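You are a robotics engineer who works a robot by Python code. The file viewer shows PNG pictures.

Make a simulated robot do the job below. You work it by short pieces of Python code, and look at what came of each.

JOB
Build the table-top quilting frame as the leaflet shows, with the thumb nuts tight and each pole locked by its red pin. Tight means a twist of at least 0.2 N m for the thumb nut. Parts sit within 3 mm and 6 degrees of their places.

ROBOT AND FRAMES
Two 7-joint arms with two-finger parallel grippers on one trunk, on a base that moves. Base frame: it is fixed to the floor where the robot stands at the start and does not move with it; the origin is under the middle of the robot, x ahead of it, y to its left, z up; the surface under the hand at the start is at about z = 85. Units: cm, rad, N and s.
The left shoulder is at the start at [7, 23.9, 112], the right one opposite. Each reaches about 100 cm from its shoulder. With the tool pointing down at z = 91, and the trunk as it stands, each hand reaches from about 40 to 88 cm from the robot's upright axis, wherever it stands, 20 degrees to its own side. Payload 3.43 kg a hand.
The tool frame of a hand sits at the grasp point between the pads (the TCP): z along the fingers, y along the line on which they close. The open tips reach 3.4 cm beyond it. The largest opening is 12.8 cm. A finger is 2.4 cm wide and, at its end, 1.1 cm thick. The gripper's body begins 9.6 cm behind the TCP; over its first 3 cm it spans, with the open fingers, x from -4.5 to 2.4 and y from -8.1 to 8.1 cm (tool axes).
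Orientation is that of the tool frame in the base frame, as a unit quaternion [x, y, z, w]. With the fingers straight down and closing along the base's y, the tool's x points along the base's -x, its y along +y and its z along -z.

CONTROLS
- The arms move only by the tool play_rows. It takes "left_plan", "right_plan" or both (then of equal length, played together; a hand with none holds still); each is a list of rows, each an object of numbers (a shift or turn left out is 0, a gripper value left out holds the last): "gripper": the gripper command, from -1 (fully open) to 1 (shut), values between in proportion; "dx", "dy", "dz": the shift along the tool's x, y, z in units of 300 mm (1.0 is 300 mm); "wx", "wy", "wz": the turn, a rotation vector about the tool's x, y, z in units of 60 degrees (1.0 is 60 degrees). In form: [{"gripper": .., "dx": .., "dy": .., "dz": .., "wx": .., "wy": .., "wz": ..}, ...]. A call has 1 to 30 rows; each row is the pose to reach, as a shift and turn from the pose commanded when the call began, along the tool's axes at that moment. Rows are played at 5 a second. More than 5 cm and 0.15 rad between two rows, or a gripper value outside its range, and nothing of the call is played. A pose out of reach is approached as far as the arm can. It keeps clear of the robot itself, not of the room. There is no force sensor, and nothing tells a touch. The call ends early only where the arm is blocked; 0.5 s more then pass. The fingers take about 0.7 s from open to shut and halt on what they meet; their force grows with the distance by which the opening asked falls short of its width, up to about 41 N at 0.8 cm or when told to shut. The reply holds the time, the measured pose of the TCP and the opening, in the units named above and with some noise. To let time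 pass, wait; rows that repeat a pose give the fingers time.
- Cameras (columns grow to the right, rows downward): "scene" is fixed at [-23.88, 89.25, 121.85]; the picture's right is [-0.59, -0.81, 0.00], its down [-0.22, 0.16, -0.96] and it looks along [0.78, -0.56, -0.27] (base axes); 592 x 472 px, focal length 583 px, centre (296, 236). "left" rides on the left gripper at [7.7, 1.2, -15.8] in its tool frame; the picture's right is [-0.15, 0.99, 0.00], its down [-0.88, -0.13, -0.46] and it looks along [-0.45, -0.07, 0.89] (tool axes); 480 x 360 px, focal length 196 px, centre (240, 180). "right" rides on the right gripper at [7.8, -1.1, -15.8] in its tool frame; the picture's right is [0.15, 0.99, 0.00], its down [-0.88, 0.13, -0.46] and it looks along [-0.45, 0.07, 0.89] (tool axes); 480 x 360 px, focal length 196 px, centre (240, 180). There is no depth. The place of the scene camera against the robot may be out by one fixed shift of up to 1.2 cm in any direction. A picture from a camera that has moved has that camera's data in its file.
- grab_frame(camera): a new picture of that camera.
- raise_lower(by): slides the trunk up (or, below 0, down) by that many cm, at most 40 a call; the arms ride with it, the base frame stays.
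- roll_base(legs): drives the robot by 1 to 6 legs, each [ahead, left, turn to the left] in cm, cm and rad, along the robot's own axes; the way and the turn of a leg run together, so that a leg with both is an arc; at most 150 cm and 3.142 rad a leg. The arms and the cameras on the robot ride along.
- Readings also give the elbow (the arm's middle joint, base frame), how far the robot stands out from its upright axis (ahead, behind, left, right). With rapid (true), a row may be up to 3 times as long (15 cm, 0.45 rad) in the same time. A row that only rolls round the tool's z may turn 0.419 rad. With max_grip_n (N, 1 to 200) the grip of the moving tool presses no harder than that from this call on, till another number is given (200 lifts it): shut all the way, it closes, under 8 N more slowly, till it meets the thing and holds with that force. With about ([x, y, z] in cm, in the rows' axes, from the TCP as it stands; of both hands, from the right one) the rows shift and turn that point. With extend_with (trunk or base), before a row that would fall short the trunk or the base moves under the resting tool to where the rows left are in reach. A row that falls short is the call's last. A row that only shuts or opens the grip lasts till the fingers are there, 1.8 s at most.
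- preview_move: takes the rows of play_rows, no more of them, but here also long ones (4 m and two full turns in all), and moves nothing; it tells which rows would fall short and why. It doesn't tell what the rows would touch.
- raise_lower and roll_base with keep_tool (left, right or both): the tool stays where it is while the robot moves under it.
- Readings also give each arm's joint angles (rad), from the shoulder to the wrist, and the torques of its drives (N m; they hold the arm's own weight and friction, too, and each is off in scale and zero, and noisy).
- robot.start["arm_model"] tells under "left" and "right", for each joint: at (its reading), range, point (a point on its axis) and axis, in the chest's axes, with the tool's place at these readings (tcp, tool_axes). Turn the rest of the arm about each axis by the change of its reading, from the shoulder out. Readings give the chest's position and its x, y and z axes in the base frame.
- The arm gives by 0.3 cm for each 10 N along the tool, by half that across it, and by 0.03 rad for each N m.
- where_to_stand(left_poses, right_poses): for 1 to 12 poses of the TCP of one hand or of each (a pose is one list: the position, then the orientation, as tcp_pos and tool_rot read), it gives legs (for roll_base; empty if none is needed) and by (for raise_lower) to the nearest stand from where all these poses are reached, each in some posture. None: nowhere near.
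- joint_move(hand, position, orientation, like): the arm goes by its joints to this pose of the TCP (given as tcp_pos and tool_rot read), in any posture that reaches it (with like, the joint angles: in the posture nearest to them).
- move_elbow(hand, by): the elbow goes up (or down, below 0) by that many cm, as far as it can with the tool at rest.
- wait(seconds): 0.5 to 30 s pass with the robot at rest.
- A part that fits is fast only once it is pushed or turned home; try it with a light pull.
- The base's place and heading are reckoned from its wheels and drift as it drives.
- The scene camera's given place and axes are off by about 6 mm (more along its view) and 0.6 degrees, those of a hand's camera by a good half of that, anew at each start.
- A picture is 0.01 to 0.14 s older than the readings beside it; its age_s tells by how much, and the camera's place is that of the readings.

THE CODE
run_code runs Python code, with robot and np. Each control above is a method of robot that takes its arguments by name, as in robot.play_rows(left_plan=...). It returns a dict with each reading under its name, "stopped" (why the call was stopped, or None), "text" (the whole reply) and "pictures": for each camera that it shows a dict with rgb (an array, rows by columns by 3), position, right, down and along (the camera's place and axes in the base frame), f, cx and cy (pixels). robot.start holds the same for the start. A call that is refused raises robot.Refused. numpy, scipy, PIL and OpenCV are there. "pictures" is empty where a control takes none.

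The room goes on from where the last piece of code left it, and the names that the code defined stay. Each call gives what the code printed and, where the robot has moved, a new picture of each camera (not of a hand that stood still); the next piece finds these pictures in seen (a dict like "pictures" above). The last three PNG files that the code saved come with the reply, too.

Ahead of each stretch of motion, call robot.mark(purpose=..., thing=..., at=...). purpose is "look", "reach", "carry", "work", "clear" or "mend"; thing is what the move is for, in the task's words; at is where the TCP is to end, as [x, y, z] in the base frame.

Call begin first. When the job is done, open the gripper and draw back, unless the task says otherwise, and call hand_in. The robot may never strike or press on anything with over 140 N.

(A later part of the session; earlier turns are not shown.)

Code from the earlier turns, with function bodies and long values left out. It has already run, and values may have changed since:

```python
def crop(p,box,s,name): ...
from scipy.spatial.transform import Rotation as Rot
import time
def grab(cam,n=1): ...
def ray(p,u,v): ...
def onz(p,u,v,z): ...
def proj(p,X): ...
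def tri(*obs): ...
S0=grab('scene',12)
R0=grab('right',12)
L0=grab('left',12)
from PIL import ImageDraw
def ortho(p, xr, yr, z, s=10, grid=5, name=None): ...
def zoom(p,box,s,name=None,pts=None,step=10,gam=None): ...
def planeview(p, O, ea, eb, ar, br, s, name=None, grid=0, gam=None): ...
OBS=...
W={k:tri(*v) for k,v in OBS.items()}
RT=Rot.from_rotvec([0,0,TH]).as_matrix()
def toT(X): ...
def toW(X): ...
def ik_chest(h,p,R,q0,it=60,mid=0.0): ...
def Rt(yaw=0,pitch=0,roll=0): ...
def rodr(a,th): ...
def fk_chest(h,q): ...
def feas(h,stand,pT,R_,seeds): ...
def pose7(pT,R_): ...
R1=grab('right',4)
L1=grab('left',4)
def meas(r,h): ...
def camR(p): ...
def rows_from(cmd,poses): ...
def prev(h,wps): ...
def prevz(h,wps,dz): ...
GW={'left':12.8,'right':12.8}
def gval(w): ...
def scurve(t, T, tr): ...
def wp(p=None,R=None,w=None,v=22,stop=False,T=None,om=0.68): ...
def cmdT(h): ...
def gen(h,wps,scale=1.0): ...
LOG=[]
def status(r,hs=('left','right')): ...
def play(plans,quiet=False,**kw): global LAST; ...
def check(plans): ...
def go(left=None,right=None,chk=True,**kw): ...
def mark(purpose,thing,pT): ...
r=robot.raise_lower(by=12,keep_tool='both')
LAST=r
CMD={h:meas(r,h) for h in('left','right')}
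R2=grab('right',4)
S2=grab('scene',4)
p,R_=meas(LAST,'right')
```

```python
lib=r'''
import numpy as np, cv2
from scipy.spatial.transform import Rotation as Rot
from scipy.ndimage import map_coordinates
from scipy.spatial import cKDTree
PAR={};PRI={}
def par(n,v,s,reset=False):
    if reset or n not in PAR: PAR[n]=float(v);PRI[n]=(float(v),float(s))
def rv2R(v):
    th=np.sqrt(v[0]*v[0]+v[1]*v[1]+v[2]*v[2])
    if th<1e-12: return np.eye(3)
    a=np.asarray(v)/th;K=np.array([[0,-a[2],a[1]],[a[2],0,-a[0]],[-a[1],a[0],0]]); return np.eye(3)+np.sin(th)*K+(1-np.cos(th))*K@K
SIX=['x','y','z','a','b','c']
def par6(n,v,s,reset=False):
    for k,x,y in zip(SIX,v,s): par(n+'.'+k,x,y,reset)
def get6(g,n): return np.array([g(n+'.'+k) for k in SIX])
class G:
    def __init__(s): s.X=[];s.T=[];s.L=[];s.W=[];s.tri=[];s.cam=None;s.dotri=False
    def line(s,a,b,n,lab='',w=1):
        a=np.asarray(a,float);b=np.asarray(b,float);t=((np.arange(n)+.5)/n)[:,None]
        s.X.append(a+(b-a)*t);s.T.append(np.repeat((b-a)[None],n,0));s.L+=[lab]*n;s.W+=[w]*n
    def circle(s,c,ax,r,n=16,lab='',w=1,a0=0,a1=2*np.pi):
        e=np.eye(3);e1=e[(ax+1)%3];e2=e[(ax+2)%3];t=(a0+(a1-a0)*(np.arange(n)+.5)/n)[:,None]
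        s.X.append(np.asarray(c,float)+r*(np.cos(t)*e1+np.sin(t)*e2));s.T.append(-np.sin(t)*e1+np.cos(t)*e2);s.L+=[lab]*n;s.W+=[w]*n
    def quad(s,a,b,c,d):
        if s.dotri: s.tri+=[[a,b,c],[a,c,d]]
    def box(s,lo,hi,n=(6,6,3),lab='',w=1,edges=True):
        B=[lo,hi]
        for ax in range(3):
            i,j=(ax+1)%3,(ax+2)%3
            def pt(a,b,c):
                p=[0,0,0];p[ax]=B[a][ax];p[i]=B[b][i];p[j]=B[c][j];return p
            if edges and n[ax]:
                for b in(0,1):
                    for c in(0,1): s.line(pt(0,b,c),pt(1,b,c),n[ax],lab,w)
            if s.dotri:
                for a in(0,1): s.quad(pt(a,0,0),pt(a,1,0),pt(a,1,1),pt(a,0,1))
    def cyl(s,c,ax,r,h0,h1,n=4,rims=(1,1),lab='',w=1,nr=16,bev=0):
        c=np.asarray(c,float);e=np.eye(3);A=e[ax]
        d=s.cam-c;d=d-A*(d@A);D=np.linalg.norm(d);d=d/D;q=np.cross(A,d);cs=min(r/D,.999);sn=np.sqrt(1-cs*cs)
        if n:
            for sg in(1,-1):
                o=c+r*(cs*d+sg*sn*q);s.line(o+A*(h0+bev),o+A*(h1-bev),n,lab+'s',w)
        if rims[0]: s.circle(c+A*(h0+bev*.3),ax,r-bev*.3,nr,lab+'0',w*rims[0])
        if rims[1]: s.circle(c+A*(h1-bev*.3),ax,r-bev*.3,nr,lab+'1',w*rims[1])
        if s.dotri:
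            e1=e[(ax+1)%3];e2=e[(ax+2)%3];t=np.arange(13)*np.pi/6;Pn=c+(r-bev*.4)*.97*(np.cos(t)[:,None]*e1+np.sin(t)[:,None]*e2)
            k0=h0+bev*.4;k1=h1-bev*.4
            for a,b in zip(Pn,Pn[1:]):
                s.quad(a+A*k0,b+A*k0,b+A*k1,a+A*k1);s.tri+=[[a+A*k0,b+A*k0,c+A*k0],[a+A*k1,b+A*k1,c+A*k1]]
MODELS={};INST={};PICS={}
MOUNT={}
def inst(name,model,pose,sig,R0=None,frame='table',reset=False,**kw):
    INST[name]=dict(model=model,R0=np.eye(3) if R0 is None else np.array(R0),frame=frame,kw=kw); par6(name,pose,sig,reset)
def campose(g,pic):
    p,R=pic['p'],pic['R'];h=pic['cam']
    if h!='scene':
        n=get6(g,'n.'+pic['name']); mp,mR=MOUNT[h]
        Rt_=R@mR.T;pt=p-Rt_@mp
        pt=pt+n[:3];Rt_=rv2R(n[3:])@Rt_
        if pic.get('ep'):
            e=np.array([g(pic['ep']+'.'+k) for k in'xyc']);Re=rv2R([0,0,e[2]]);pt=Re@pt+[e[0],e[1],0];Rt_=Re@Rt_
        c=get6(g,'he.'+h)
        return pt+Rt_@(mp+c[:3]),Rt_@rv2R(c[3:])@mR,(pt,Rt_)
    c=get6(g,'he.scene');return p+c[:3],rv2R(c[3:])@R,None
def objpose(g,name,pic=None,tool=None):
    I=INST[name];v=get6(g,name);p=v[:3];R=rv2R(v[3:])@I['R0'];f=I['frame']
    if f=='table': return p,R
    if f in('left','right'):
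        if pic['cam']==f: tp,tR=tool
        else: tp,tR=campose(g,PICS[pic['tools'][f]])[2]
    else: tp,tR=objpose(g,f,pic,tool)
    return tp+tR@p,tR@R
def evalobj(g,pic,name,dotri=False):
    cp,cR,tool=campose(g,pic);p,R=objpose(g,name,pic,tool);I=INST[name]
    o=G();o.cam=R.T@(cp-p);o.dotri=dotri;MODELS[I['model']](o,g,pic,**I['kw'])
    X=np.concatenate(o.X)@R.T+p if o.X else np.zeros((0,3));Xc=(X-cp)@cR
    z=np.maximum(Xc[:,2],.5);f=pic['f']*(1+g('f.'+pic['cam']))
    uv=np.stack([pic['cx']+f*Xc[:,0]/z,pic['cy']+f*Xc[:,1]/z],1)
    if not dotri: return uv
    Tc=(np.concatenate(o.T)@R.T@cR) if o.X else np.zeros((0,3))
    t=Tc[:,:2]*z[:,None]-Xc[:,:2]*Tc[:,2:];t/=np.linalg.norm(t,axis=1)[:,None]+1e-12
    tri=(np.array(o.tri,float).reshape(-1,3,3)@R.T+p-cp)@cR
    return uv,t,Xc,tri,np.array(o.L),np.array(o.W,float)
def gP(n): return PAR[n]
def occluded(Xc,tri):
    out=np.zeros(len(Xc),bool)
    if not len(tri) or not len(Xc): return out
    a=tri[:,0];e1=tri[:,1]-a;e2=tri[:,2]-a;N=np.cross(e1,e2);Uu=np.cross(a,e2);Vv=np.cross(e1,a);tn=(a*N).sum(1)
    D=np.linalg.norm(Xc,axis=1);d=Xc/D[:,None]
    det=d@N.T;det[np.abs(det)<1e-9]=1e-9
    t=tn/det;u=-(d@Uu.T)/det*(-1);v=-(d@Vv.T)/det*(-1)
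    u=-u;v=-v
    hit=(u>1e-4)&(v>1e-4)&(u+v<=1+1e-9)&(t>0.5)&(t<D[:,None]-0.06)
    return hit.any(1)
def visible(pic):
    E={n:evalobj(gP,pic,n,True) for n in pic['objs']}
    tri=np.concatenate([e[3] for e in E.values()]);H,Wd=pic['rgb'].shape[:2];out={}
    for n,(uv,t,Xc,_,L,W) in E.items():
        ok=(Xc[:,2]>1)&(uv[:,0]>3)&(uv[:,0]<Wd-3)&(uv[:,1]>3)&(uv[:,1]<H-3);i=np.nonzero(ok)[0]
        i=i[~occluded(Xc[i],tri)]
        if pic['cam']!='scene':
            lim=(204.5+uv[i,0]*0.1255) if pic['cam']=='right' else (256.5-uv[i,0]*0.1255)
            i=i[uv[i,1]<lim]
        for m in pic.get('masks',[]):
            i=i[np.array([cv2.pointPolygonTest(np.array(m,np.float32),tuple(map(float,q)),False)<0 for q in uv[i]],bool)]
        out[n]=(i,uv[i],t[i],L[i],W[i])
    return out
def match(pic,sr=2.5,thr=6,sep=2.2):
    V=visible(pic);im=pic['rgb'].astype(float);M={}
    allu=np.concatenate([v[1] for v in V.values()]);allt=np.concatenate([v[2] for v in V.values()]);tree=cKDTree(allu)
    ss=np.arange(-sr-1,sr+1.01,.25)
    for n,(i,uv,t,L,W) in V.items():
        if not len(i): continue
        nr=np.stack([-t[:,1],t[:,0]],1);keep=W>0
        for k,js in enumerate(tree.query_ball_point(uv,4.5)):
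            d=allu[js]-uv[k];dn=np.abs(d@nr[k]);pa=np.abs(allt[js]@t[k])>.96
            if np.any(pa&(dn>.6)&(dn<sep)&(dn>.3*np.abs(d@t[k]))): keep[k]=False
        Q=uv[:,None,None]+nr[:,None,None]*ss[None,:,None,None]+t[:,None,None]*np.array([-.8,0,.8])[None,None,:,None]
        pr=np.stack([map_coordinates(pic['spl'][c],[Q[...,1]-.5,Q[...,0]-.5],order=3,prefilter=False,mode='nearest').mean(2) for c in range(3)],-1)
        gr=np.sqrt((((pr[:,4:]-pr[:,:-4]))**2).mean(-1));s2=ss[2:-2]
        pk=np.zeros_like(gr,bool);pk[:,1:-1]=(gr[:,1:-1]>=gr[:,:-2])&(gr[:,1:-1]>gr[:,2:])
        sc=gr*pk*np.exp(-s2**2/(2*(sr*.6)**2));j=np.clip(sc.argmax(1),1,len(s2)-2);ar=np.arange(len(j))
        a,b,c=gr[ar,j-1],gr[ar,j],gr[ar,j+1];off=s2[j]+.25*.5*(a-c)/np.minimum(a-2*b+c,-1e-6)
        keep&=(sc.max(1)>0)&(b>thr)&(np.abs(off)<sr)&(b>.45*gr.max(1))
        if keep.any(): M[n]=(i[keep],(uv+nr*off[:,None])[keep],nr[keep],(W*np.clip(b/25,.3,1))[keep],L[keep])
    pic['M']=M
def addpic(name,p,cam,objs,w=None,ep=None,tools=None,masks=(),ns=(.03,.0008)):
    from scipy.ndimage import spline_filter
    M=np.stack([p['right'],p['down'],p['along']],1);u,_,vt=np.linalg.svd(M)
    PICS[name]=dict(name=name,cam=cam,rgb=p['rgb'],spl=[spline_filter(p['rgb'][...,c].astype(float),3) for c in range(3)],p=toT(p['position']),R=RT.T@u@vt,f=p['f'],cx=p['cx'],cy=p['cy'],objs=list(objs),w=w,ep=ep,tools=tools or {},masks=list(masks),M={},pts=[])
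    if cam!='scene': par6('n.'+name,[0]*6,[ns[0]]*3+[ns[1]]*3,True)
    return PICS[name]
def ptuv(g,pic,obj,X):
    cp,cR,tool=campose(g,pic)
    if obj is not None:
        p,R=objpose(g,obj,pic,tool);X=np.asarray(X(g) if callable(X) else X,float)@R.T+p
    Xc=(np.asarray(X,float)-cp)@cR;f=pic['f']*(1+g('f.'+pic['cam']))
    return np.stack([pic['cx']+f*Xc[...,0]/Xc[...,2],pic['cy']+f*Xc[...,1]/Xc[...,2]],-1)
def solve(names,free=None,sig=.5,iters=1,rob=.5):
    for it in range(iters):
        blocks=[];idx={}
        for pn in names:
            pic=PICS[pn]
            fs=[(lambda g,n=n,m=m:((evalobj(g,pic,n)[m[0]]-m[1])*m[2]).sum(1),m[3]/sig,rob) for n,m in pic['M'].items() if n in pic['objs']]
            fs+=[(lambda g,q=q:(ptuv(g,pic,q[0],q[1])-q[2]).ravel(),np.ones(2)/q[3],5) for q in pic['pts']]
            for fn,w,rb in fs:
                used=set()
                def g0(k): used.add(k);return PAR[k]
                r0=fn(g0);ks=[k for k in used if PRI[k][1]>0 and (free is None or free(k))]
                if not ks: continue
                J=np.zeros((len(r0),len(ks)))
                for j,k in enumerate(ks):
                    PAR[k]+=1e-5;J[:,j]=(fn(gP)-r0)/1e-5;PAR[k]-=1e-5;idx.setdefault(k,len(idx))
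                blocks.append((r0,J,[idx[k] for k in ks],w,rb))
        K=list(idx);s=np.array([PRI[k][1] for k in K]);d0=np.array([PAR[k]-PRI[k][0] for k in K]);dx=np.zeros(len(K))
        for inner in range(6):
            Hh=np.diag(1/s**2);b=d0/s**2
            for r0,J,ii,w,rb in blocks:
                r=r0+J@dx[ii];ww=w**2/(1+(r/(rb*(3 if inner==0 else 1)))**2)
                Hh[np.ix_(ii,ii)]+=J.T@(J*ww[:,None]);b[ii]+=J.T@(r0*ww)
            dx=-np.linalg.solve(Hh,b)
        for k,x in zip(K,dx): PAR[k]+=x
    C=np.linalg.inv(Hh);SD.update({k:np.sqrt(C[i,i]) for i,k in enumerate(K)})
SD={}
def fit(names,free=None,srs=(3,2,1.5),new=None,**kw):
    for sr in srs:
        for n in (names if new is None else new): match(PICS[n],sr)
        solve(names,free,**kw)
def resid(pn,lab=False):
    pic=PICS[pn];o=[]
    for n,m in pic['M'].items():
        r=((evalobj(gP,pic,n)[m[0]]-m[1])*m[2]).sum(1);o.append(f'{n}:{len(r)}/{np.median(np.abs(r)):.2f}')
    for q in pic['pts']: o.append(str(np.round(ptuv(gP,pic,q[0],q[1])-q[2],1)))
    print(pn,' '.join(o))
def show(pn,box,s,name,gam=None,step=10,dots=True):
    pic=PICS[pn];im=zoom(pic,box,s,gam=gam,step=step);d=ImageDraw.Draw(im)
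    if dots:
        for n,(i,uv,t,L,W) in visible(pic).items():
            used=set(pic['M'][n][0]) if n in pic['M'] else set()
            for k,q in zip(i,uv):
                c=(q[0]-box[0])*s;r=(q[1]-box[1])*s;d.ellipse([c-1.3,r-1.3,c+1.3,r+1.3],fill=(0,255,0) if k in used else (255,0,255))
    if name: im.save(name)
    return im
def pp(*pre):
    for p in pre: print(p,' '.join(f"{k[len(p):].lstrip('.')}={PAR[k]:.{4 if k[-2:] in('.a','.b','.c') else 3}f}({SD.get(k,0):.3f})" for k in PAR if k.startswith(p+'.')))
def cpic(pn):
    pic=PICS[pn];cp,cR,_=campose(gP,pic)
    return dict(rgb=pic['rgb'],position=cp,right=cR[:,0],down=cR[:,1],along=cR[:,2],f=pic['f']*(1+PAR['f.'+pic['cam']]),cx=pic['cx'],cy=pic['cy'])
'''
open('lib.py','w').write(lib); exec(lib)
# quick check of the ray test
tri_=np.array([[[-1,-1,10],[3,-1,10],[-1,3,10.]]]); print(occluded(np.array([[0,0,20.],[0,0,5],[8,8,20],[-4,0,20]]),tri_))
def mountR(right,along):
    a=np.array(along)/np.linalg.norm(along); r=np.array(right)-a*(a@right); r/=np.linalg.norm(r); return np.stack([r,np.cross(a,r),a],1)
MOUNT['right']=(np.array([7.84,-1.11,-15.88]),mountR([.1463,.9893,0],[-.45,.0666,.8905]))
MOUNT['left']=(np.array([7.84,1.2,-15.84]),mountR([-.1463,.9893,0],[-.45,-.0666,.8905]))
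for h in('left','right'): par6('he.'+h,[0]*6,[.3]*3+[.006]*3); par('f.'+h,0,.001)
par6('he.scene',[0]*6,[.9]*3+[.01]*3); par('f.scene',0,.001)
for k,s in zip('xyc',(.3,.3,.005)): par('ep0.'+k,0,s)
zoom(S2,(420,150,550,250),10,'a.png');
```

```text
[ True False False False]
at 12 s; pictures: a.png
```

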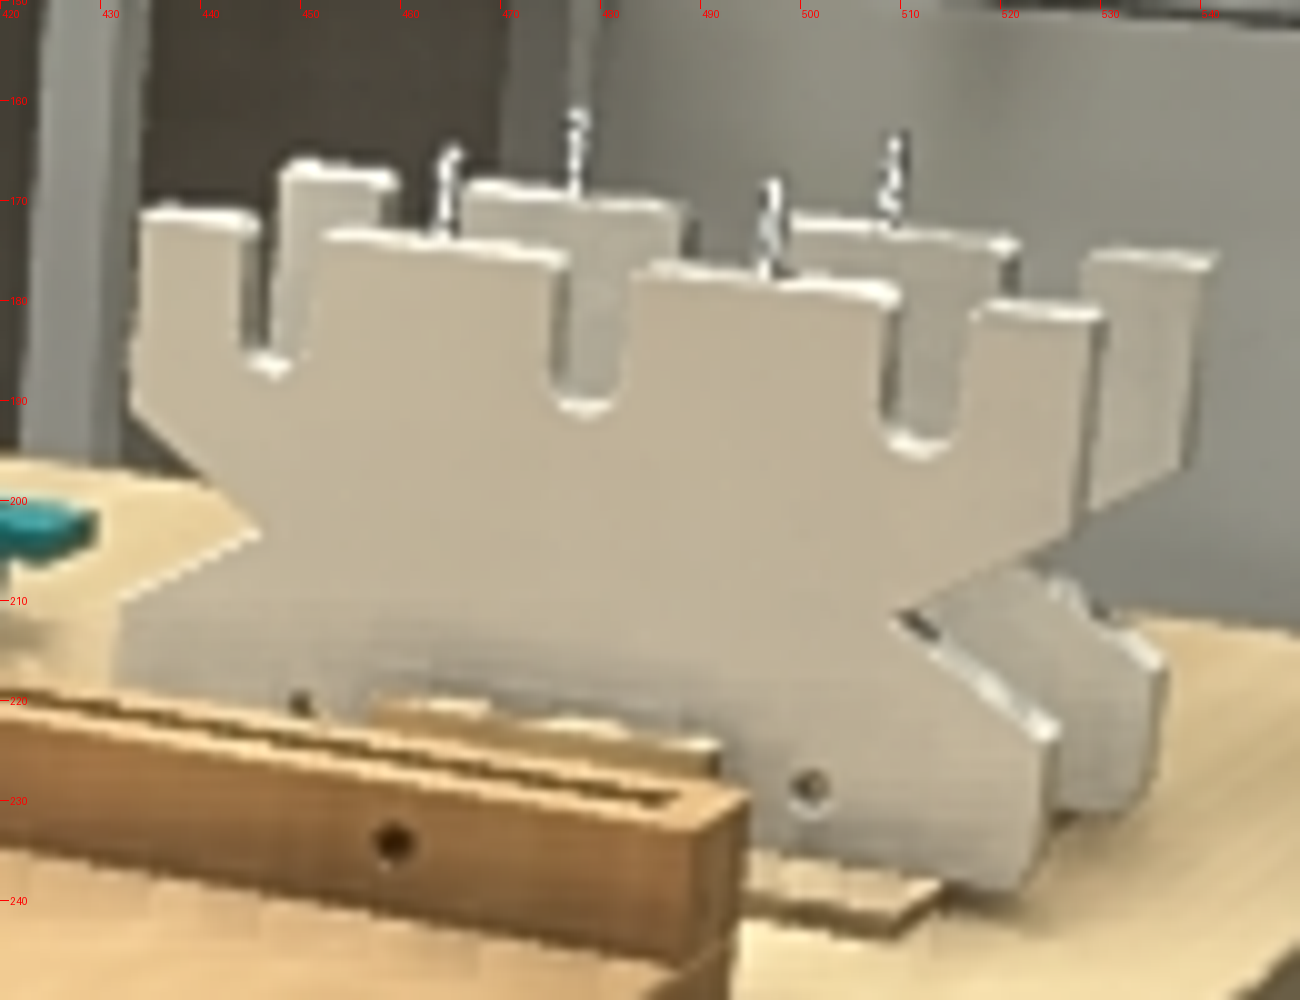

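```python
def onV(p,u,v,V):
    o,d=ray(p,u,v);o=toT(o);d=d@RT; return o+d*(V-o[1])/d[1]
for uv in [(434.2,172),(433.2,190.5),(446,203.3),(432,210.3),(528.8,182),(527,202),(509,211),(524,224),(523,234.5),(520.5,239),(475.5,176.5),(483,177.5),(478.5,191.3),(508,180.5),(516.3,181),(511.7,195.7),(501,228.6),(450,220.3),(457,221),(492,225)]:
    print(uv,onV(S2,*uv,-30.4))
models=r'''
for k,v,s in [('zt',85,.3),('base.L',12.3,.3),('base.Vo',19.4,.3),('base.Ls',11.12,.2),('base.Vs',17.5,.2),('base.sw',.63,.1),('base.zb',1.8,.3),('base.zr',4.9,.3),('base.hU',6,.1),('base.hz',3.5,.2),('base.hr',.42,.1)]: par(k,v,s)
def m_base(o,g,pic):
    L,Vo,Ls,Vs,sw,zb,zr=[g('base.'+k) for k in('L','Vo','Ls','Vs','sw','zb','zr')];Vi=2*Vs-Vo
    o.box([-L,-Vo,0],[L,Vo,zb],edges=False)
    for su in(1,-1):
        o.line([su*L,-Vi,zb],[su*L,Vi,zb],24,'board')
        for sv in(1,-1):
            o.line([su*L,sv*Vo,0],[su*L,sv*Vo,zr],4,'v');o.line([su*L,sv*Vi,zb],[su*L,sv*Vi,zr],3,'v');o.line([su*L,sv*Vi,zr],[su*L,sv*Vo,zr],4,'e')
            o.line([su*Ls,sv*Vs-sw*.6,zr],[su*Ls,sv*Vs+sw*.6,zr],2,'slotend',1.5)
            for V in(Vo,Vi): o.circle([su*g('base.hU'),sv*V,g('base.hz')],1,g('base.hr'),8,'hole',.6)
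    for sv in(1,-1):
        for V in(Vo,Vi): o.line([-L,sv*V,zr],[L,sv*V,zr],22,'rail')
        o.line([-L,sv*Vi,zb],[L,sv*Vi,zb],16,'foot',.6)
        for d in(sw,-sw): o.line([-Ls,sv*Vs+d,zr],[Ls,sv*Vs+d,zr],22,'slot')
        o.box([-L,sv*Vi,zb],[L,sv*(Vs-sw),zr],edges=False);o.box([-L,sv*Vo,zb],[L,sv*(Vs+sw),zr],edges=False)
        for su in(1,-1): o.box([su*L,sv*Vi,zb],[su*Ls,sv*Vo,zr],edges=False)
MODELS['base']=m_base
# plate: origin in the middle of its top face
for k,v,s in [('L',11,.2),('t',.6,.1),('H',13.4,.4),('nU',7.6,.1),('nw',.85,.1),('nd',2.5,.3),('z1',4.2,.3),('z2',6.9,.3),('z3',9.7,.3),('Uv',7.2,.3),('sU',3.8,.1),('sh',2.1,.2),('sr',.25,.1),('hz',11.7,.3)]: par('plate.'+k,v,s)
def m_plate(o,g,pic):
    L,t,H,nU,nw,nd,z1,z2,z3,Uv,sU,sh,sr,hz=[g('plate.'+k) for k in('L','t','H','nU','nw','nd','z1','z2','z3','Uv','sU','sh','sr','hz')]
    for s in(1,-1):
        segs=[((nw,0),(nU-nw,0),8),((nU+nw,0),(L,0),4),((L,0),(L,-z1),5),((L,-z1),(Uv,-z2),5),((Uv,-z2),(L,-z3),5),((L,-z3),(L,-H+1),3),((L-.5,-H),(0,-H),8),((nw,-.3),(nw,-nd),3),((nU-nw,-.3),(nU-nw,-nd),3),((nU+nw,-.3),(nU+nw,-nd),3)]
        for a,b,n in segs:
            for y in(t,-t): o.line([s*a[0],y,a[1]],[s*b[0],y,b[1]],n,'top' if a[1]==0==b[1] else 'side')
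        for u,z,w in[(L,0,1),(nw,0,.4),(nU-nw,0,.4),(nU+nw,0,.4),(L,-z3,.7)]: o.line([s*u,-t*.8,z],[s*u,t*.8,z],2,'cross',w)
        for y in(t,-t): o.circle([s*g('base.hU'),y,-hz],1,g('base.hr'),8,'hole',.5)
        o.cyl([s*sU,0,0],2,sr,0,sh,0,(0,0))
        if o.dotri:
            for pl in[[(nw,0),(nU-nw,0),(nU-nw,-nd-nw*.8),(nw,-nd-nw*.8)],[(nU+nw,0),(L,0),(L,-nd-nw*.8),(nU+nw,-nd-nw*.8)],[(0,-nd-nw*.8),(L,-nd-nw*.8),(L,-z1),(0,-z1)],[(0,-z1),(L,-z1),(Uv,-z2),(0,-z2)],[(0,-z2),(Uv,-z2),(L,-z3),(0,-z3)],[(0,-z3),(L,-z3),(L-.1,-H),(0,-H)]]:
                for y in(t,-t): o.quad(*[[s*u,y,z] for u,z in pl])
                for a,b in zip(pl,pl[1:]+pl[:1]): o.quad([s*a[0],t,a[1]],[s*b[0],t,b[1]],[s*b[0],-t,b[1]],[s*a[0],-t,a[1]])
MODELS['plate']=m_plate
def m_rack(o,g,pic):
    for V in(-31,-39.3): o.box([-8.6,V-2,85],[.6,V+2,88.3],edges=False)
    o.box([-13.5,-43,85],[5,-27.5,85.7],edges=False)
MODELS['rack']=m_rack
for k,v,s in [('fin.x',1.2,.03),('fin.xb',1.2,.05),('fin.z',3.4,.03),('fin.d',0,.02),('fin.sl',0,.02)]: par(k,v,s)
def m_fing(o,g,pic,h):
    w=(pic['w'] if pic['cam']==h else PICS[pic['tools'][h]]['w'])/2;x=g('fin.x');xb=g('fin.xb');z=g('fin.z');d=g('fin.d');sl=g('fin.sl')
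    wt=1 if pic['cam']==h and not pic.get('hold') else 0
    for s in(1,-1):
        y=s*(w+d)
        o.line([x*.85,y,z],[-xb*.85,y,z],5,'tip',wt*.6);o.line([-xb,y,z-.3],[-xb-sl*8,y,-5],12,'back',wt*.6);o.line([x,y+s*.1,z],[x,y+s*.7,z],3,'end',wt*.6)
        o.box([-xb+.02,y+s*.02,-9.6],[x-.02,y+s*1.15,z-.02],edges=False);o.box([-xb-.05,y+s*.1,-9.6],[x+.12,y+s*2.05,.1],edges=False)
    if pic['cam']!=h:
        o.box([-4.5,-8.1,-16],[2.6,8.1,-9.6],edges=False);o.cyl([0,0,0],2,5,-30,-15,0,(0,0));o.box([0,-3,-19],[10,3,-14],edges=False)
MODELS['fing']=m_fing
for k,v,s in [('u0',-14,.3),('u1',9,.3),('v0',28.6,.3),('v1',51.6,.3),('z',85.45,.2),('bu',7.1,.3),('bw',1.5,.2),('bv0',29,.4),('bv1',51,.4),('bz',90,.3),('ru',2.1,.3),('rw',1.4,.2),('rv0',31.8,.4),('rv1',48.2,.4),('rz',88,.3)]: par('tray.'+k,v,s)
def m_tray(o,g,pic):
    T=lambda k:g('tray.'+k)
    c=[[T('u0'),T('v0')],[T('u1'),T('v0')],[T('u1'),T('v1')],[T('u0'),T('v1')]]
    for a,b in zip(c,c[1:]+c[:1]): o.line(a+[T('z')],b+[T('z')],14,'plate',.4)
    for k in'br':
        o.box([T(k+'u')-T(k+'w'),T(k+'v0'),T('z')],[T(k+'u')+T(k+'w'),T(k+'v1'),T(k+'z')],(3,18,3),k)
MODELS['tray']=m_tray
for k,v,s in [('blk.r',.8,.1),('blk.h',1.8,.2),('blk.sr',.35,.1),('blk.sl',4,.5),('red.r',.65,.1),('red.h',1.8,.2),('red.sr',.25,.1),('red.sl',2.3,.5),('nut.r',1.3,.1),('nut.h',1.2,.2),('nut.hr',.3,.1),('wh.r',1.45,.1),('wh.h',3.1,.3),('wh.R',2.4,.2),('wh.t',.8,.2),('wh.tw',.28,.1)]: par(k,v,s)
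def m_pin(o,g,pic,k,shaft=False):   # origin on the head's top, z out of the head
    o.cyl([0,0,0],2,g(k+'.r'),-g(k+'.h'),0,3,(.6,.8),'head',nr=12,bev=.1)
    if shaft: o.cyl([0,0,0],2,g(k+'.sr'),-g(k+'.h')-g(k+'.sl'),-g(k+'.h'),6,(.7,0),'shaft',nr=8,bev=.1)
MODELS['pin']=m_pin
def m_nut(o,g,pic):
    o.cyl([0,0,0],2,g('nut.r'),-g('nut.h'),0,2,(.7,.8),'nut',nr=20,bev=.12);o.circle([0,0,0],2,g('nut.hr'),8,'hole',.6)
MODELS['nut']=m_nut
def m_wheel(o,g,pic,teeth=False):
    o.cyl([0,0,0],2,g('wh.r'),-g('wh.h')+g('wh.t'),0,3,(0,.8),'knob',nr=20,bev=.12)
    if not teeth: o.cyl([0,0,0],2,g('wh.R'),-g('wh.h'),-g('wh.h')+g('wh.t'),0,(0,0))
MODELS['wheel']=m_wheel
'''
open('models.py','w').write(models); exec(models)
inst('B0','base',[0,0,85,0,0,0],[.5,.5,.3,.0005,.0005,.02])
inst('P1','plate',[-3.95,-31,98.9,0,0,0],[.5,.5,.5,.03,.005,.02])
inst('P2','plate',[-4,-39.3,98.9,0,0,0],[.5,.5,.5,.03,.005,.02])
inst('RK','rack',[0]*6,[0]*6)
inst('TR','tray',[0,0,0,0,0,-.012],[0,0,0,0,0,.02])
for h in('left','right'): inst('F'+h,'fing',[0]*6,[0]*6,frame=h,h=h)
small=[]
for k in W:
    if k[:3] in('nut','red','blk') or k[:2]=='wh':
        X=toT(W[k][0]); kw=dict(k=k[:3]) if k[:3] in('red','blk') else {}
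        inst(k,{'nut':'nut','red':'pin','blk':'pin'}.get(k[:3],'wheel'),[*X,0,0,0],[.5,.5,.5,0,0,0],**kw); small.append(k)
stat=['B0','P1','P2','RK','TR']+small
addpic('S0',S0,'scene',stat)
addpic('R0',R0,'right',stat+['Fright'],w=12.8,ep='ep0');addpic('L0',L0,'left',stat+['Fleft'],w=12.8,ep='ep0')
addpic('R1',R1,'right',stat+['Fright'],w=12.8);addpic('L1',L1,'left',stat+['Fleft'],w=12.8)
addpic('R2',R2,'right',stat+['Fright'],w=5.53)
nm={id(S0):'S0',id(R0):'R0',id(L0):'L0'}
for k in small:
    for p,u,v in OBS[k]: PICS[nm[id(p)]]['pts'].append((k,[0,0,0],np.array([u,v]),.5))
def studpt(s): return lambda g:[s*g('plate.sU'),0,g('plate.sh')]
for k,o_,s in[('stud1n','P1',-1),('stud1f','P1',1),('stud2n','P2',-1),('stud2f','P2',1)]:
    for p,u,v in OBS[k]: PICS[nm[id(p)]]['pts'].append((o_,studpt(s),np.array([u,v]),.6))
ALL=['S0','R0','L0','R1','L1','R2']
t=time.time();solve(ALL[:3]);print(time.time()-t)
for n in ALL: match(PICS[n],3)
print(time.time()-t)
show('S0',(150,150,550,410),3.6,'a.png');show('R2',(120,20,480,260),4,'b.png');show('R1',(0,20,480,260),3,'c.png');
```

```text
(434.2, 172) [  6.88 -30.4   98.69]
(433.2, 190.5) [  6.83 -30.4   94.2 ]
(446, 203.3) [  3.37 -30.4   91.5 ]
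(432, 210.3) [  6.81 -30.4   89.3 ]
(528.8, 182) [-15.09 -30.4   98.72]
(527, 202) [-15.17 -30.4   94.28]
(509, 211) [-11.51 -30.4   91.73]
(524, 224) [-15.05 -30.4   89.27]
(523, 234.5) [-15.08 -30.4   86.86]
(520.5, 239) [-14.65 -30.4   85.74]
(475.5, 176.5) [ -3.23 -30.4   98.67]
(483, 177.5) [ -4.98 -30.4   98.63]
(478.5, 191.3) [ -4.22 -30.4   95.34]
(508, 180.5) [-10.62 -30.4   98.56]
(516.3, 181) [-12.42 -30.4   98.64]
(511.7, 195.7) [-11.76 -30.4   95.26]
(501, 228.6) [-10.14 -30.4   87.42]
(450, 220.3) [  2.07 -30.4   87.51]
(457, 221) [  0.33 -30.4   87.6 ]
(492, 225) [ -8.03 -30.4   87.94]
0.06199073791503906
0.8140008449554443
at 12 s; pictures: a.png, b.png, c.png
```

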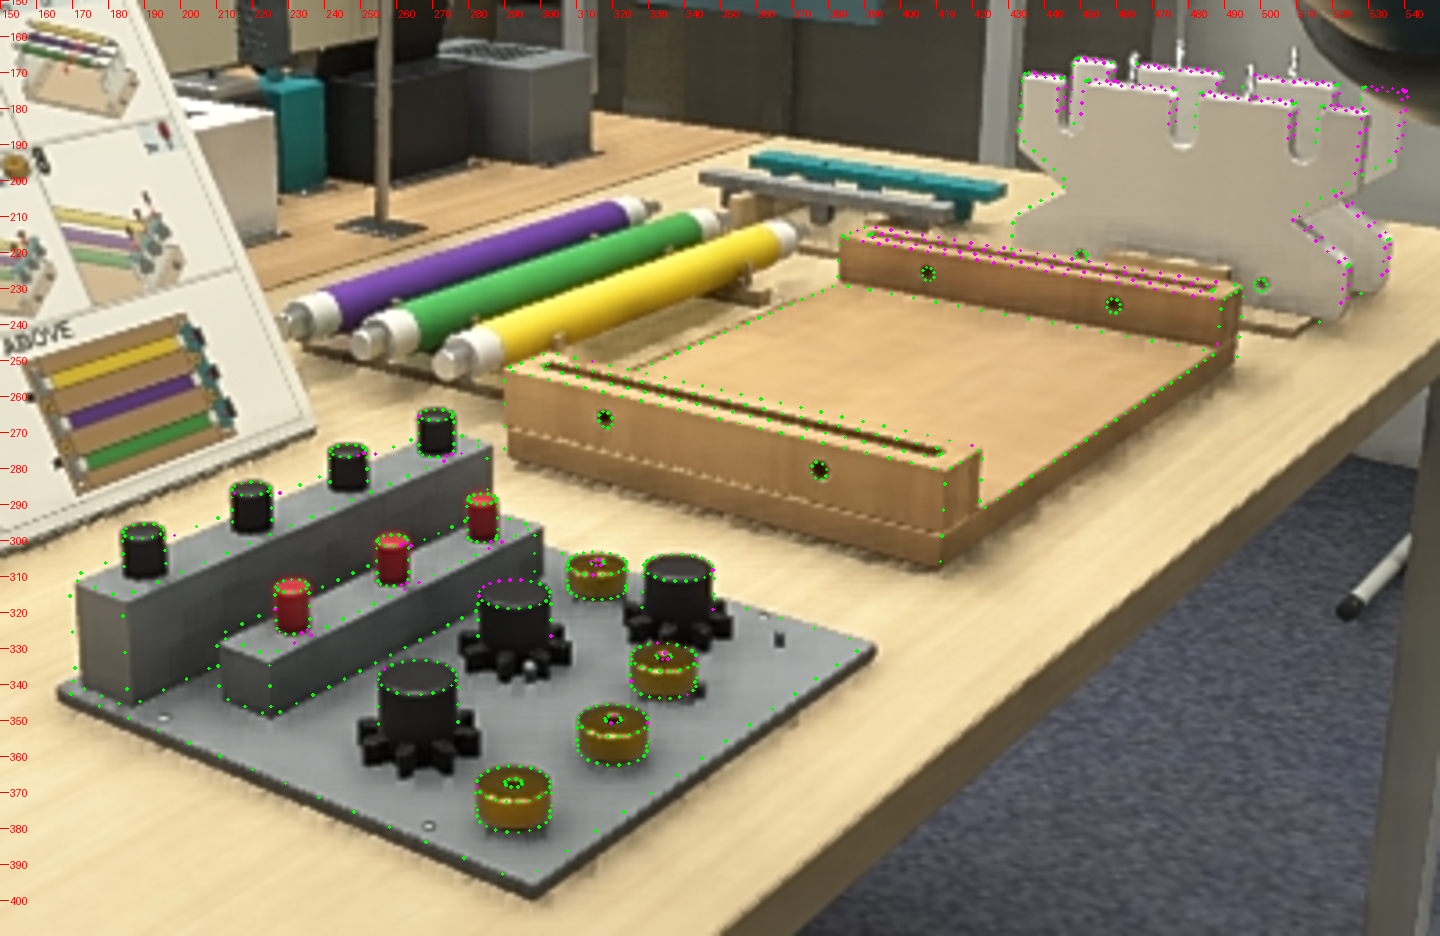

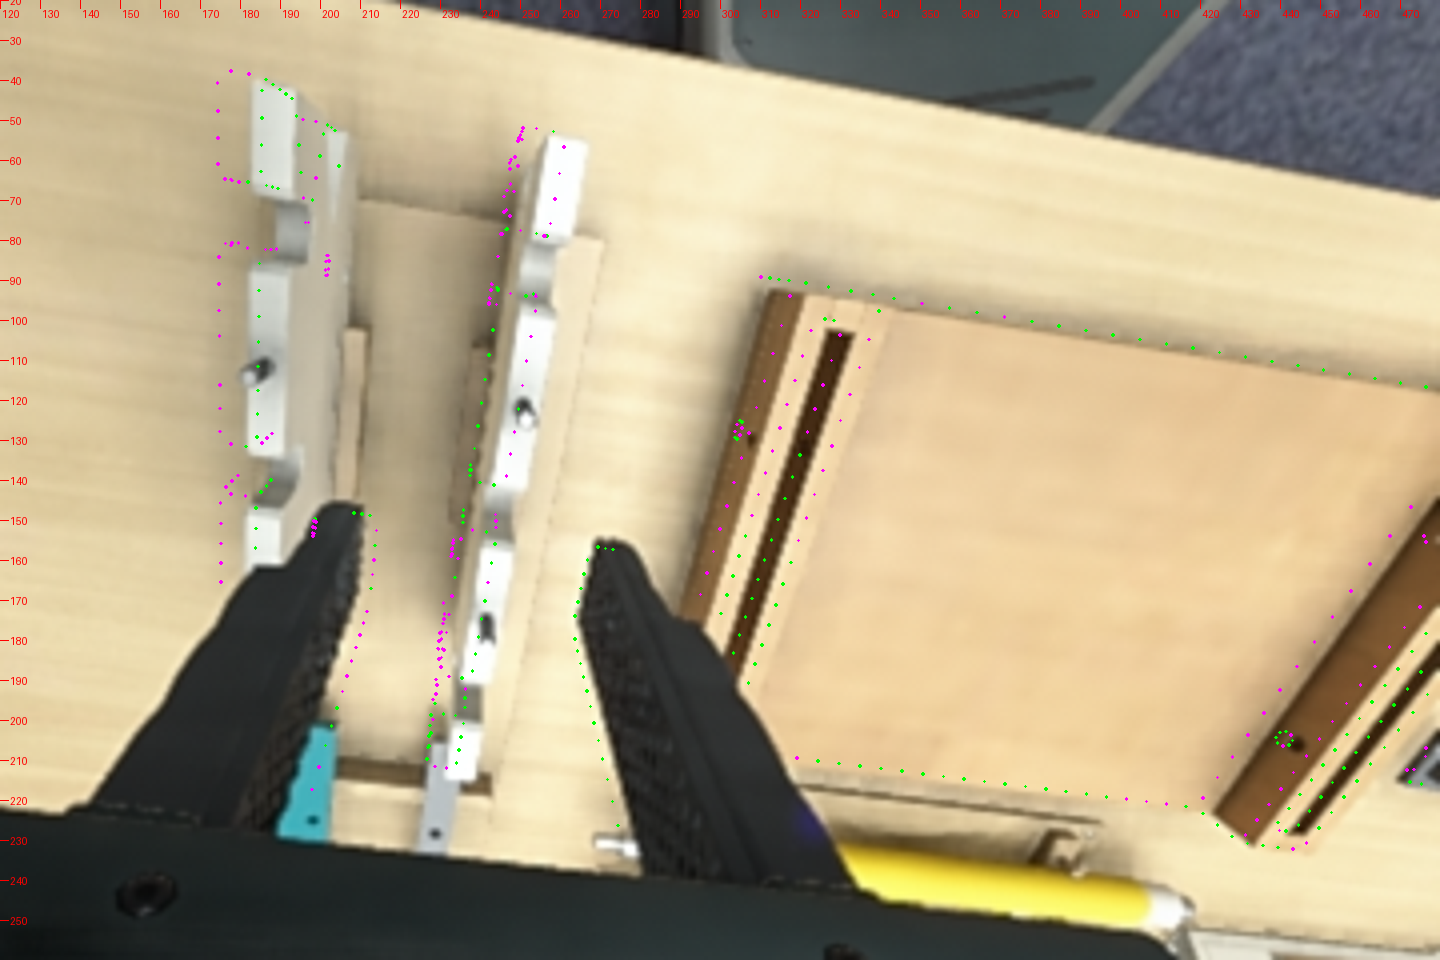

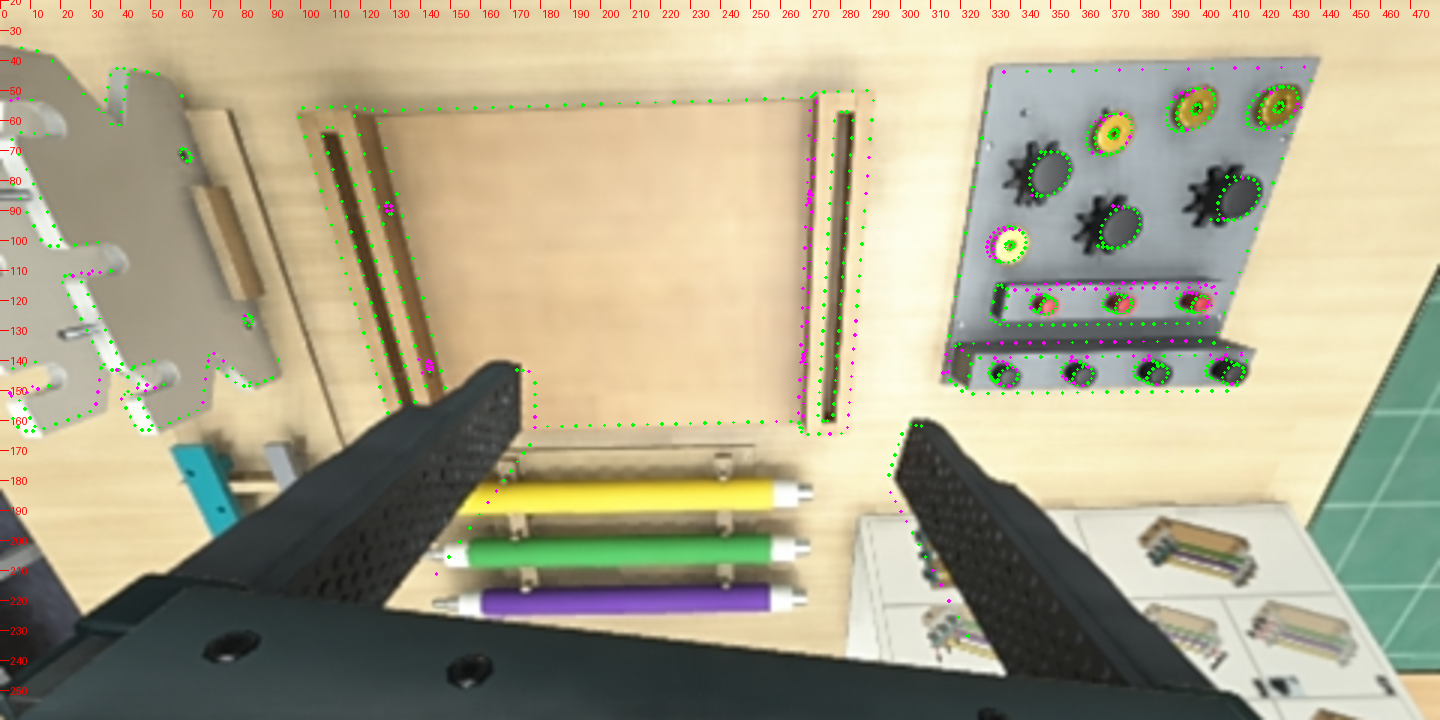

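```python
pp('he.right','he.left','he.scene','ep0','f')
for k,v in dict(H=13.0,z1=4.45,z2=7.05,z3=9.4,Uv=7.45,hz=11.25,nw=.88).items(): par('plate.'+k,v,PRI['plate.'+k][1],True)
def addpt(pn,obj,X,u,v,s=.5): PICS[pn]['pts'].append((obj,X,np.array([u,v],float),s))
def slotpt(su,sv): return lambda g:[su*g('base.Ls'),sv*g('base.Vs'),g('base.zr')]
def holept(su,sv,inner=False): return lambda g:[su*g('base.hU'),sv*((2*g('base.Vs')-g('base.Vo')) if inner else g('base.Vo')),g('base.hz')]
for k,f in [('Lslot_near',slotpt(-1,1)),('Lslot_far',slotpt(1,1)),('Rslot_near',slotpt(-1,-1)),('Rslot_far',slotpt(1,-1)),('Lhole_near',holept(-1,1)),('Lhole_far',holept(1,1)),('Rhole_far_in',holept(1,-1,True))]:
    for p,u,v in OBS[k]: addpt(nm[id(p)],'B0',f,u,v)
addpt('R2','B0',slotpt(-1,-1),330.1,102.5);addpt('R2','B0',holept(-1,-1),307.8,129.8);addpt('R2','B0',holept(1,1,True),444.3,206);addpt('R2','B0',slotpt(1,1),444,228.3)
addpt('R2','P1',studpt(-1),251.3,125);addpt('R2','P2',studpt(-1),182.2,114.4);addpt('R2','P1',studpt(1),242,179.8,1)
addpt('R1','B0',slotpt(-1,-1),110,64.2);addpt('R1','B0',slotpt(-1,1),282,57.2);addpt('R1','B0',slotpt(1,1),276.3,160.5);addpt('R1','P1',studpt(1),20.3,131.3)
for k,u,v in[('nut1',427.7,54.5),('nut2',399.7,55.3),('nut3',371.7,64),('nut4',337.3,101.6)]: addpt('R1',k,[0,0,0],u,v)
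for k,u,v in[('nut1',171,53.7),('nut2',142.5,65),('nut3',121.2,83),('nut4',116.7,129.7)]: addpt('L1',k,[0,0,0],u,v)
addpt('L1','B0',holept(-1,1),49.8,132);addpt('L1','B0',holept(1,1),87.5,182)
def finpt(sx,sy,w): return lambda g:[sx*1.2,sy*w/2,3.4]
for pn,w,pts in[('R1',12.8,[(1,-1,173.6,141.5),(-1,-1,173.6,162),(1,1,303.5,159.7),(-1,1,298,179)]),('R2',5.53,[(1,-1,211,146),(1,1,268.8,154.5),(-1,1,264.5,174)]),('L1',12.8,[(1,-1,177,160.3),(-1,-1,182.7,179.3),(1,1,302.3,143),(-1,1,302.3,164)])]:
    for sx,sy,u,v in pts: addpt(pn,'F'+PICS[pn]['cam'],finpt(sx,sy,w),u,v,.6)
for n in ALL: PICS[n]['M']={}
solve(ALL,iters=3)
pp('he.right','he.left','he.scene','ep0','f','P1','P2','B0')
for n in ALL: resid(n)
```

```text
he.right x=-0.035(0.228) y=0.052(0.246) z=0.129(0.188) a=0.0016(0.004) b=-0.0019(0.004) c=0.0020(0.004)
he.left x=0.109(0.233) y=-0.003(0.233) z=-0.257(0.195) a=0.0010(0.005) b=0.0001(0.005) c=-0.0005(0.004)
he.scene x=-0.046(0.432) y=0.103(0.348) z=0.311(0.434) a=0.0017(0.004) b=0.0023(0.006) c=0.0013(0.004)
ep0 x=-0.056(0.217) y=0.069(0.212) c=0.0003(0.004)
f left=-0.000(0.001) right=0.000(0.001) scene=-0.000(0.001)
he.right x=-0.663(0.058) y=0.128(0.038) z=0.873(0.068) a=-0.0032(0.001) b=0.0018(0.002) c=0.0018(0.001)
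he.left x=-0.313(0.078) y=-0.099(0.056) z=0.226(0.081) a=0.0001(0.002) b=0.0008(0.003) c=-0.0034(0.002)
he.scene x=0.267(0.274) y=-0.826(0.177) z=-0.073(0.249) a=0.0031(0.002) b=0.0011(0.003) c=0.0079(0.002)
ep0 x=-0.020(0.049) y=0.191(0.056) c=0.0052(0.001)
f left=-0.000(0.001) right=0.000(0.001) scene=0.000(0.001)
P1 x=-3.274(0.064) y=-30.067(0.089) z=98.662(0.195) a=-0.0069(0.030) b=-0.0001(0.005) c=-0.0035(0.011)
P2 x=-3.311(0.075) y=-38.051(0.112) z=98.720(0.205) a=-0.0092(0.030) b=0.0015(0.005) c=0.0018(0.014)
B0 x=0.519(0.062) y=0.444(0.057) z=85.002(0.159) a=0.0000(0.000) b=0.0001(0.000) c=0.0080(0.002)
S0 [-0.  -0.3] [-0.  -0.1] [0.1 0.1] [-0.1  0.1] [-0.  -0.2] [-0.1 -0. ] [ 0.  -0.2] [0.1 0.3] [-0.   0.2] [0.2 0.2] [-0.1 -0.1] [-0.1 -0. ] [-0.   0.1] [-0.   0.3] [ 0. -0.] [0.1 0.2] [-0.1  0.3] [ 0.3 -0.6] [-0.1  0.3] [ 0.  -0.5] [-0.3  0.1] [-0.4  0.1] [ 0.4 -0.3] [ 0.1 -0.1] [0.1 0. ]
R0 [-0.1 -0.1] [ 0. -0.] [0.1 0.2] [ 0.1 -0.1] [-0.2  0.2] [-0.  -0.1] [-0.2  0. ] [0.4 0. ] [ 0.3 -0.1] [0.4 0.2] [-0.1  0. ] [ 0.  -0.1] [ 0.2 -0.1] [ 0.3 -0.2] [-0.2  0.1] [-0.1 -0.3] [0.3 0.2] [-0.1 -0.1] [0.1 0.1] [-0.  0.] [-0.  -0.3]
L0 [ 0.2 -0.3] [ 0.1 -0. ] [-0.1 -0. ] [-0.1  0.1] [ 0.1 -0.4] [-0.1 -0. ] [ 0.2 -0.3] [-0.3  0.4] [-0.3  0.3] [-0.1  0.2] [-0.1 -0.2] [-0.1  0. ] [-0.2  0.2] [-0.3  0.4] [0.3 0.3] [-0.1  0.1] [0.1 0.2] [0.1 0.1] [-0.1 -0.2] [-0.1  0.3]
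R1 [-0.2 -0.4] [-0.1 -0.1] [-0. -0.] [0.1 0.2] [-0.4  0.1] [-0.2  0.1] [ 0.1 -0.1] [-0.1 -0.1] [ 0.7 -0.9] [0.8 1.7] [ 0.1 -1.1] [-1.   0.8]
L1 [ 0.2 -0.3] [-0.  -0.2] [-0.   0.1] [-0.   0.2] [ 0.  -0.3] [ 0.4 -0.5] [ 0.2 -0.6] [0.8 0.8] [-0.4 -0.5] [-0.4  0.6]
R2 [ 0. -0.] [-0.1 -0.1] [ 0. -0.] [-0.1  0.2] [ 0.  -0.2] [-0.2 -0.2] [-0.4  0.9] [ 1.2 -0.1] [-0.7 -0.8] [-1.2  1.3]
at 12 s; pictures: none, as the robot has not moved
```

```python
for n in ALL: PICS[n]['pts']=[q for q in PICS[n]['pts'] if q[0][0]!='F']
par('fin.x',1.2,.15,True);par('fin.xb',1.2,.15,True);par('fin.d',0.1,.15,True);par('fin.sl',0,.02,True);par('fin.z',3.4,.05,True)
PAR['fin.x']=1.1;PAR['fin.xb']=1.1
for h in('left','right'):
    for k in'xyz': PRI[f'he.{h}.{k}']=(0,.5)
t=time.time();fit(ALL,srs=(3,2.5,2))
for n in ALL: PICS[n]['pts']=[]
fit(ALL,srs=(2,1.5,1.5));print(time.time()-t)
pp('he.right','he.left','he.scene','ep0','f','fin','P1','P2','B0','base','plate','tray','TR','blk','red','nut','wh')
pp(*['n.'+n for n in ALL[1:]])
for n in ALL: resid(n)
show('R2',(160,30,360,240),6,'a.png');show('R1',(0,20,480,260),3,'b.png');show('L1',(0,20,400,260),3.6,'c.png');
```

```text
10.910383462905884
he.right x=-0.379(0.081) y=0.131(0.017) z=0.726(0.077) a=-0.0024(0.001) b=0.0020(0.001) c=0.0022(0.001)
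he.left x=0.022(0.083) y=-0.100(0.024) z=0.001(0.079) a=-0.0006(0.001) b=0.0000(0.001) c=-0.0047(0.001)
he.scene x=0.117(0.131) y=-0.823(0.105) z=0.300(0.114) a=0.0041(0.001) b=0.0026(0.001) c=0.0080(0.001)
ep0 x=-0.001(0.037) y=0.145(0.036) c=0.0046(0.001)
f left=-0.000(0.001) right=0.000(0.001) scene=0.000(0.001)
fin x=1.375(0.074) xb=0.958(0.076) z=3.428(0.046) d=0.120(0.021) sl=0.004(0.005)
P1 x=-3.529(0.078) y=-30.035(0.032) z=98.669(0.075) a=-0.0041(0.003) b=0.0017(0.002) c=-0.0034(0.001)
P2 x=-3.563(0.080) y=-38.065(0.042) z=98.645(0.082) a=-0.0046(0.004) b=-0.0015(0.003) c=-0.0022(0.003)
B0 x=0.323(0.073) y=0.439(0.027) z=85.116(0.143) a=-0.0001(0.000) b=0.0001(0.000) c=0.0074(0.001)
base L=12.117(0.013) Vo=19.189(0.016) Ls=11.036(0.015) Vs=17.320(0.012) sw=0.576(0.007) zb=1.828(0.133) zr=4.872(0.132) hU=6.011(0.025) hz=3.552(0.133) hr=0.376(0.019)
plate L=10.984(0.018) t=0.591(0.006) H=12.978(0.057) nU=7.503(0.017) nw=0.872(0.011) nd=2.500(0.300) z1=4.694(0.058) z2=7.153(0.052) z3=9.519(0.058) Uv=7.431(0.068) sU=3.800(0.100) sh=2.100(0.200) sr=0.250(0.100) hz=11.268(0.076)
tray u0=-13.950(0.083) u1=9.243(0.188) v0=28.630(0.052) v1=51.626(0.053) z=85.738(0.070) bu=7.075(0.079) bw=1.498(0.010) bv0=29.084(0.045) bv1=51.000(0.041) bz=90.063(0.070) ru=2.076(0.078) rw=1.313(0.010) rv0=31.581(0.044) rv1=48.502(0.045) rz=88.107(0.070)
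TR x=0.000(0.000) y=0.000(0.000) z=0.000(0.000) a=0.0000(0.000) b=0.0000(0.000) c=-0.0042(0.001)
blk r=0.860(0.007) h=1.700(0.033) sr=0.350(0.000) sl=4.000(0.000)
red r=0.668(0.008) h=1.733(0.038) sr=0.250(0.000) sl=2.300(0.000)
nut r=1.271(0.006) h=1.081(0.027) hr=0.292(0.014)
wh r=1.421(0.007) h=3.100(0.300) R=2.400(0.200) t=0.800(0.200) tw=0.280(0.000)
n.R0 x=0.003(0.027) y=0.034(0.026) z=0.019(0.020) a=0.0005(0.001) b=0.0003(0.001) c=-0.0001(0.001)
n.L0 x=-0.003(0.027) y=-0.033(0.026) z=-0.003(0.026) a=-0.0002(0.001) b=0.0001(0.001) c=0.0004(0.001)
n.R1 x=0.003(0.025) y=-0.024(0.025) z=-0.031(0.021) a=-0.0006(0.001) b=0.0000(0.001) c=0.0001(0.001)
n.L1 x=-0.007(0.027) y=0.038(0.027) z=-0.003(0.026) a=0.0004(0.001) b=-0.0001(0.001) c=-0.0004(0.001)
n.R2 x=-0.008(0.027) y=-0.023(0.028) z=0.005(0.027) a=0.0001(0.001) b=-0.0003(0.001) c=-0.0001(0.001)
S0 B0:203/0.13 P1:65/0.22 P2:20/0.55 TR:145/0.10 nut1:41/0.25 nut2:39/0.21 nut3:38/0.26 nut4:35/0.20 wh1:23/0.33 wh2:19/0.19 wh3:24/0.14 red1:25/0.27 red2:25/0.22 red3:24/0.19 blk1:23/0.19 blk2:24/0.14 blk3:24/0.13 blk4:20/0.18
R0 B0:241/0.18 P1:98/0.15 P2:90/0.20 TR:124/0.13 nut1:39/0.25 nut2:38/0.22 nut3:36/0.37 nut4:30/0.21 wh1:21/0.11 wh2:23/0.06 wh3:22/0.09 red1:19/0.20 red2:23/0.16 red3:23/0.19 blk1:25/0.13 blk2:25/0.10 blk3:24/0.16 blk4:23/0.19 Fright:40/0.08
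L0 B0:180/0.10 TR:118/0.08 nut1:28/0.18 nut2:28/0.16 nut3:30/0.29 nut4:27/0.27 wh1:26/0.30 wh2:24/0.20 wh3:24/0.14 red1:17/0.29 red2:18/0.19 red3:20/0.11 blk1:16/0.22 blk2:18/0.19 blk3:21/0.07 blk4:19/0.10 Fleft:40/0.07
R1 B0:219/0.16 P1:126/0.13 P2:27/0.15 TR:129/0.17 nut1:37/0.21 nut2:34/0.27 nut3:33/0.40 nut4:26/0.20 wh1:23/0.12 wh2:23/0.09 wh3:25/0.18 red1:22/0.11 red2:23/0.17 red3:18/0.12 blk1:21/0.14 blk2:23/0.21 blk3:20/0.11 blk4:19/0.16 Fright:40/0.07
L1 B0:126/0.08 TR:133/0.08 nut1:27/0.08 nut2:31/0.23 nut3:35/0.37 nut4:35/0.22 wh1:24/0.27 wh2:25/0.17 wh3:25/0.11 red1:20/0.15 red2:20/0.07 red3:22/0.14 blk1:19/0.15 blk2:15/0.11 blk3:22/0.11 blk4:24/0.12 Fleft:35/0.07
R2 B0:180/0.15 P1:104/0.22 P2:63/0.15 TR:2/0.84 Fright:40/0.10
at 12 s; pictures: a.png, b.png, c.png
```

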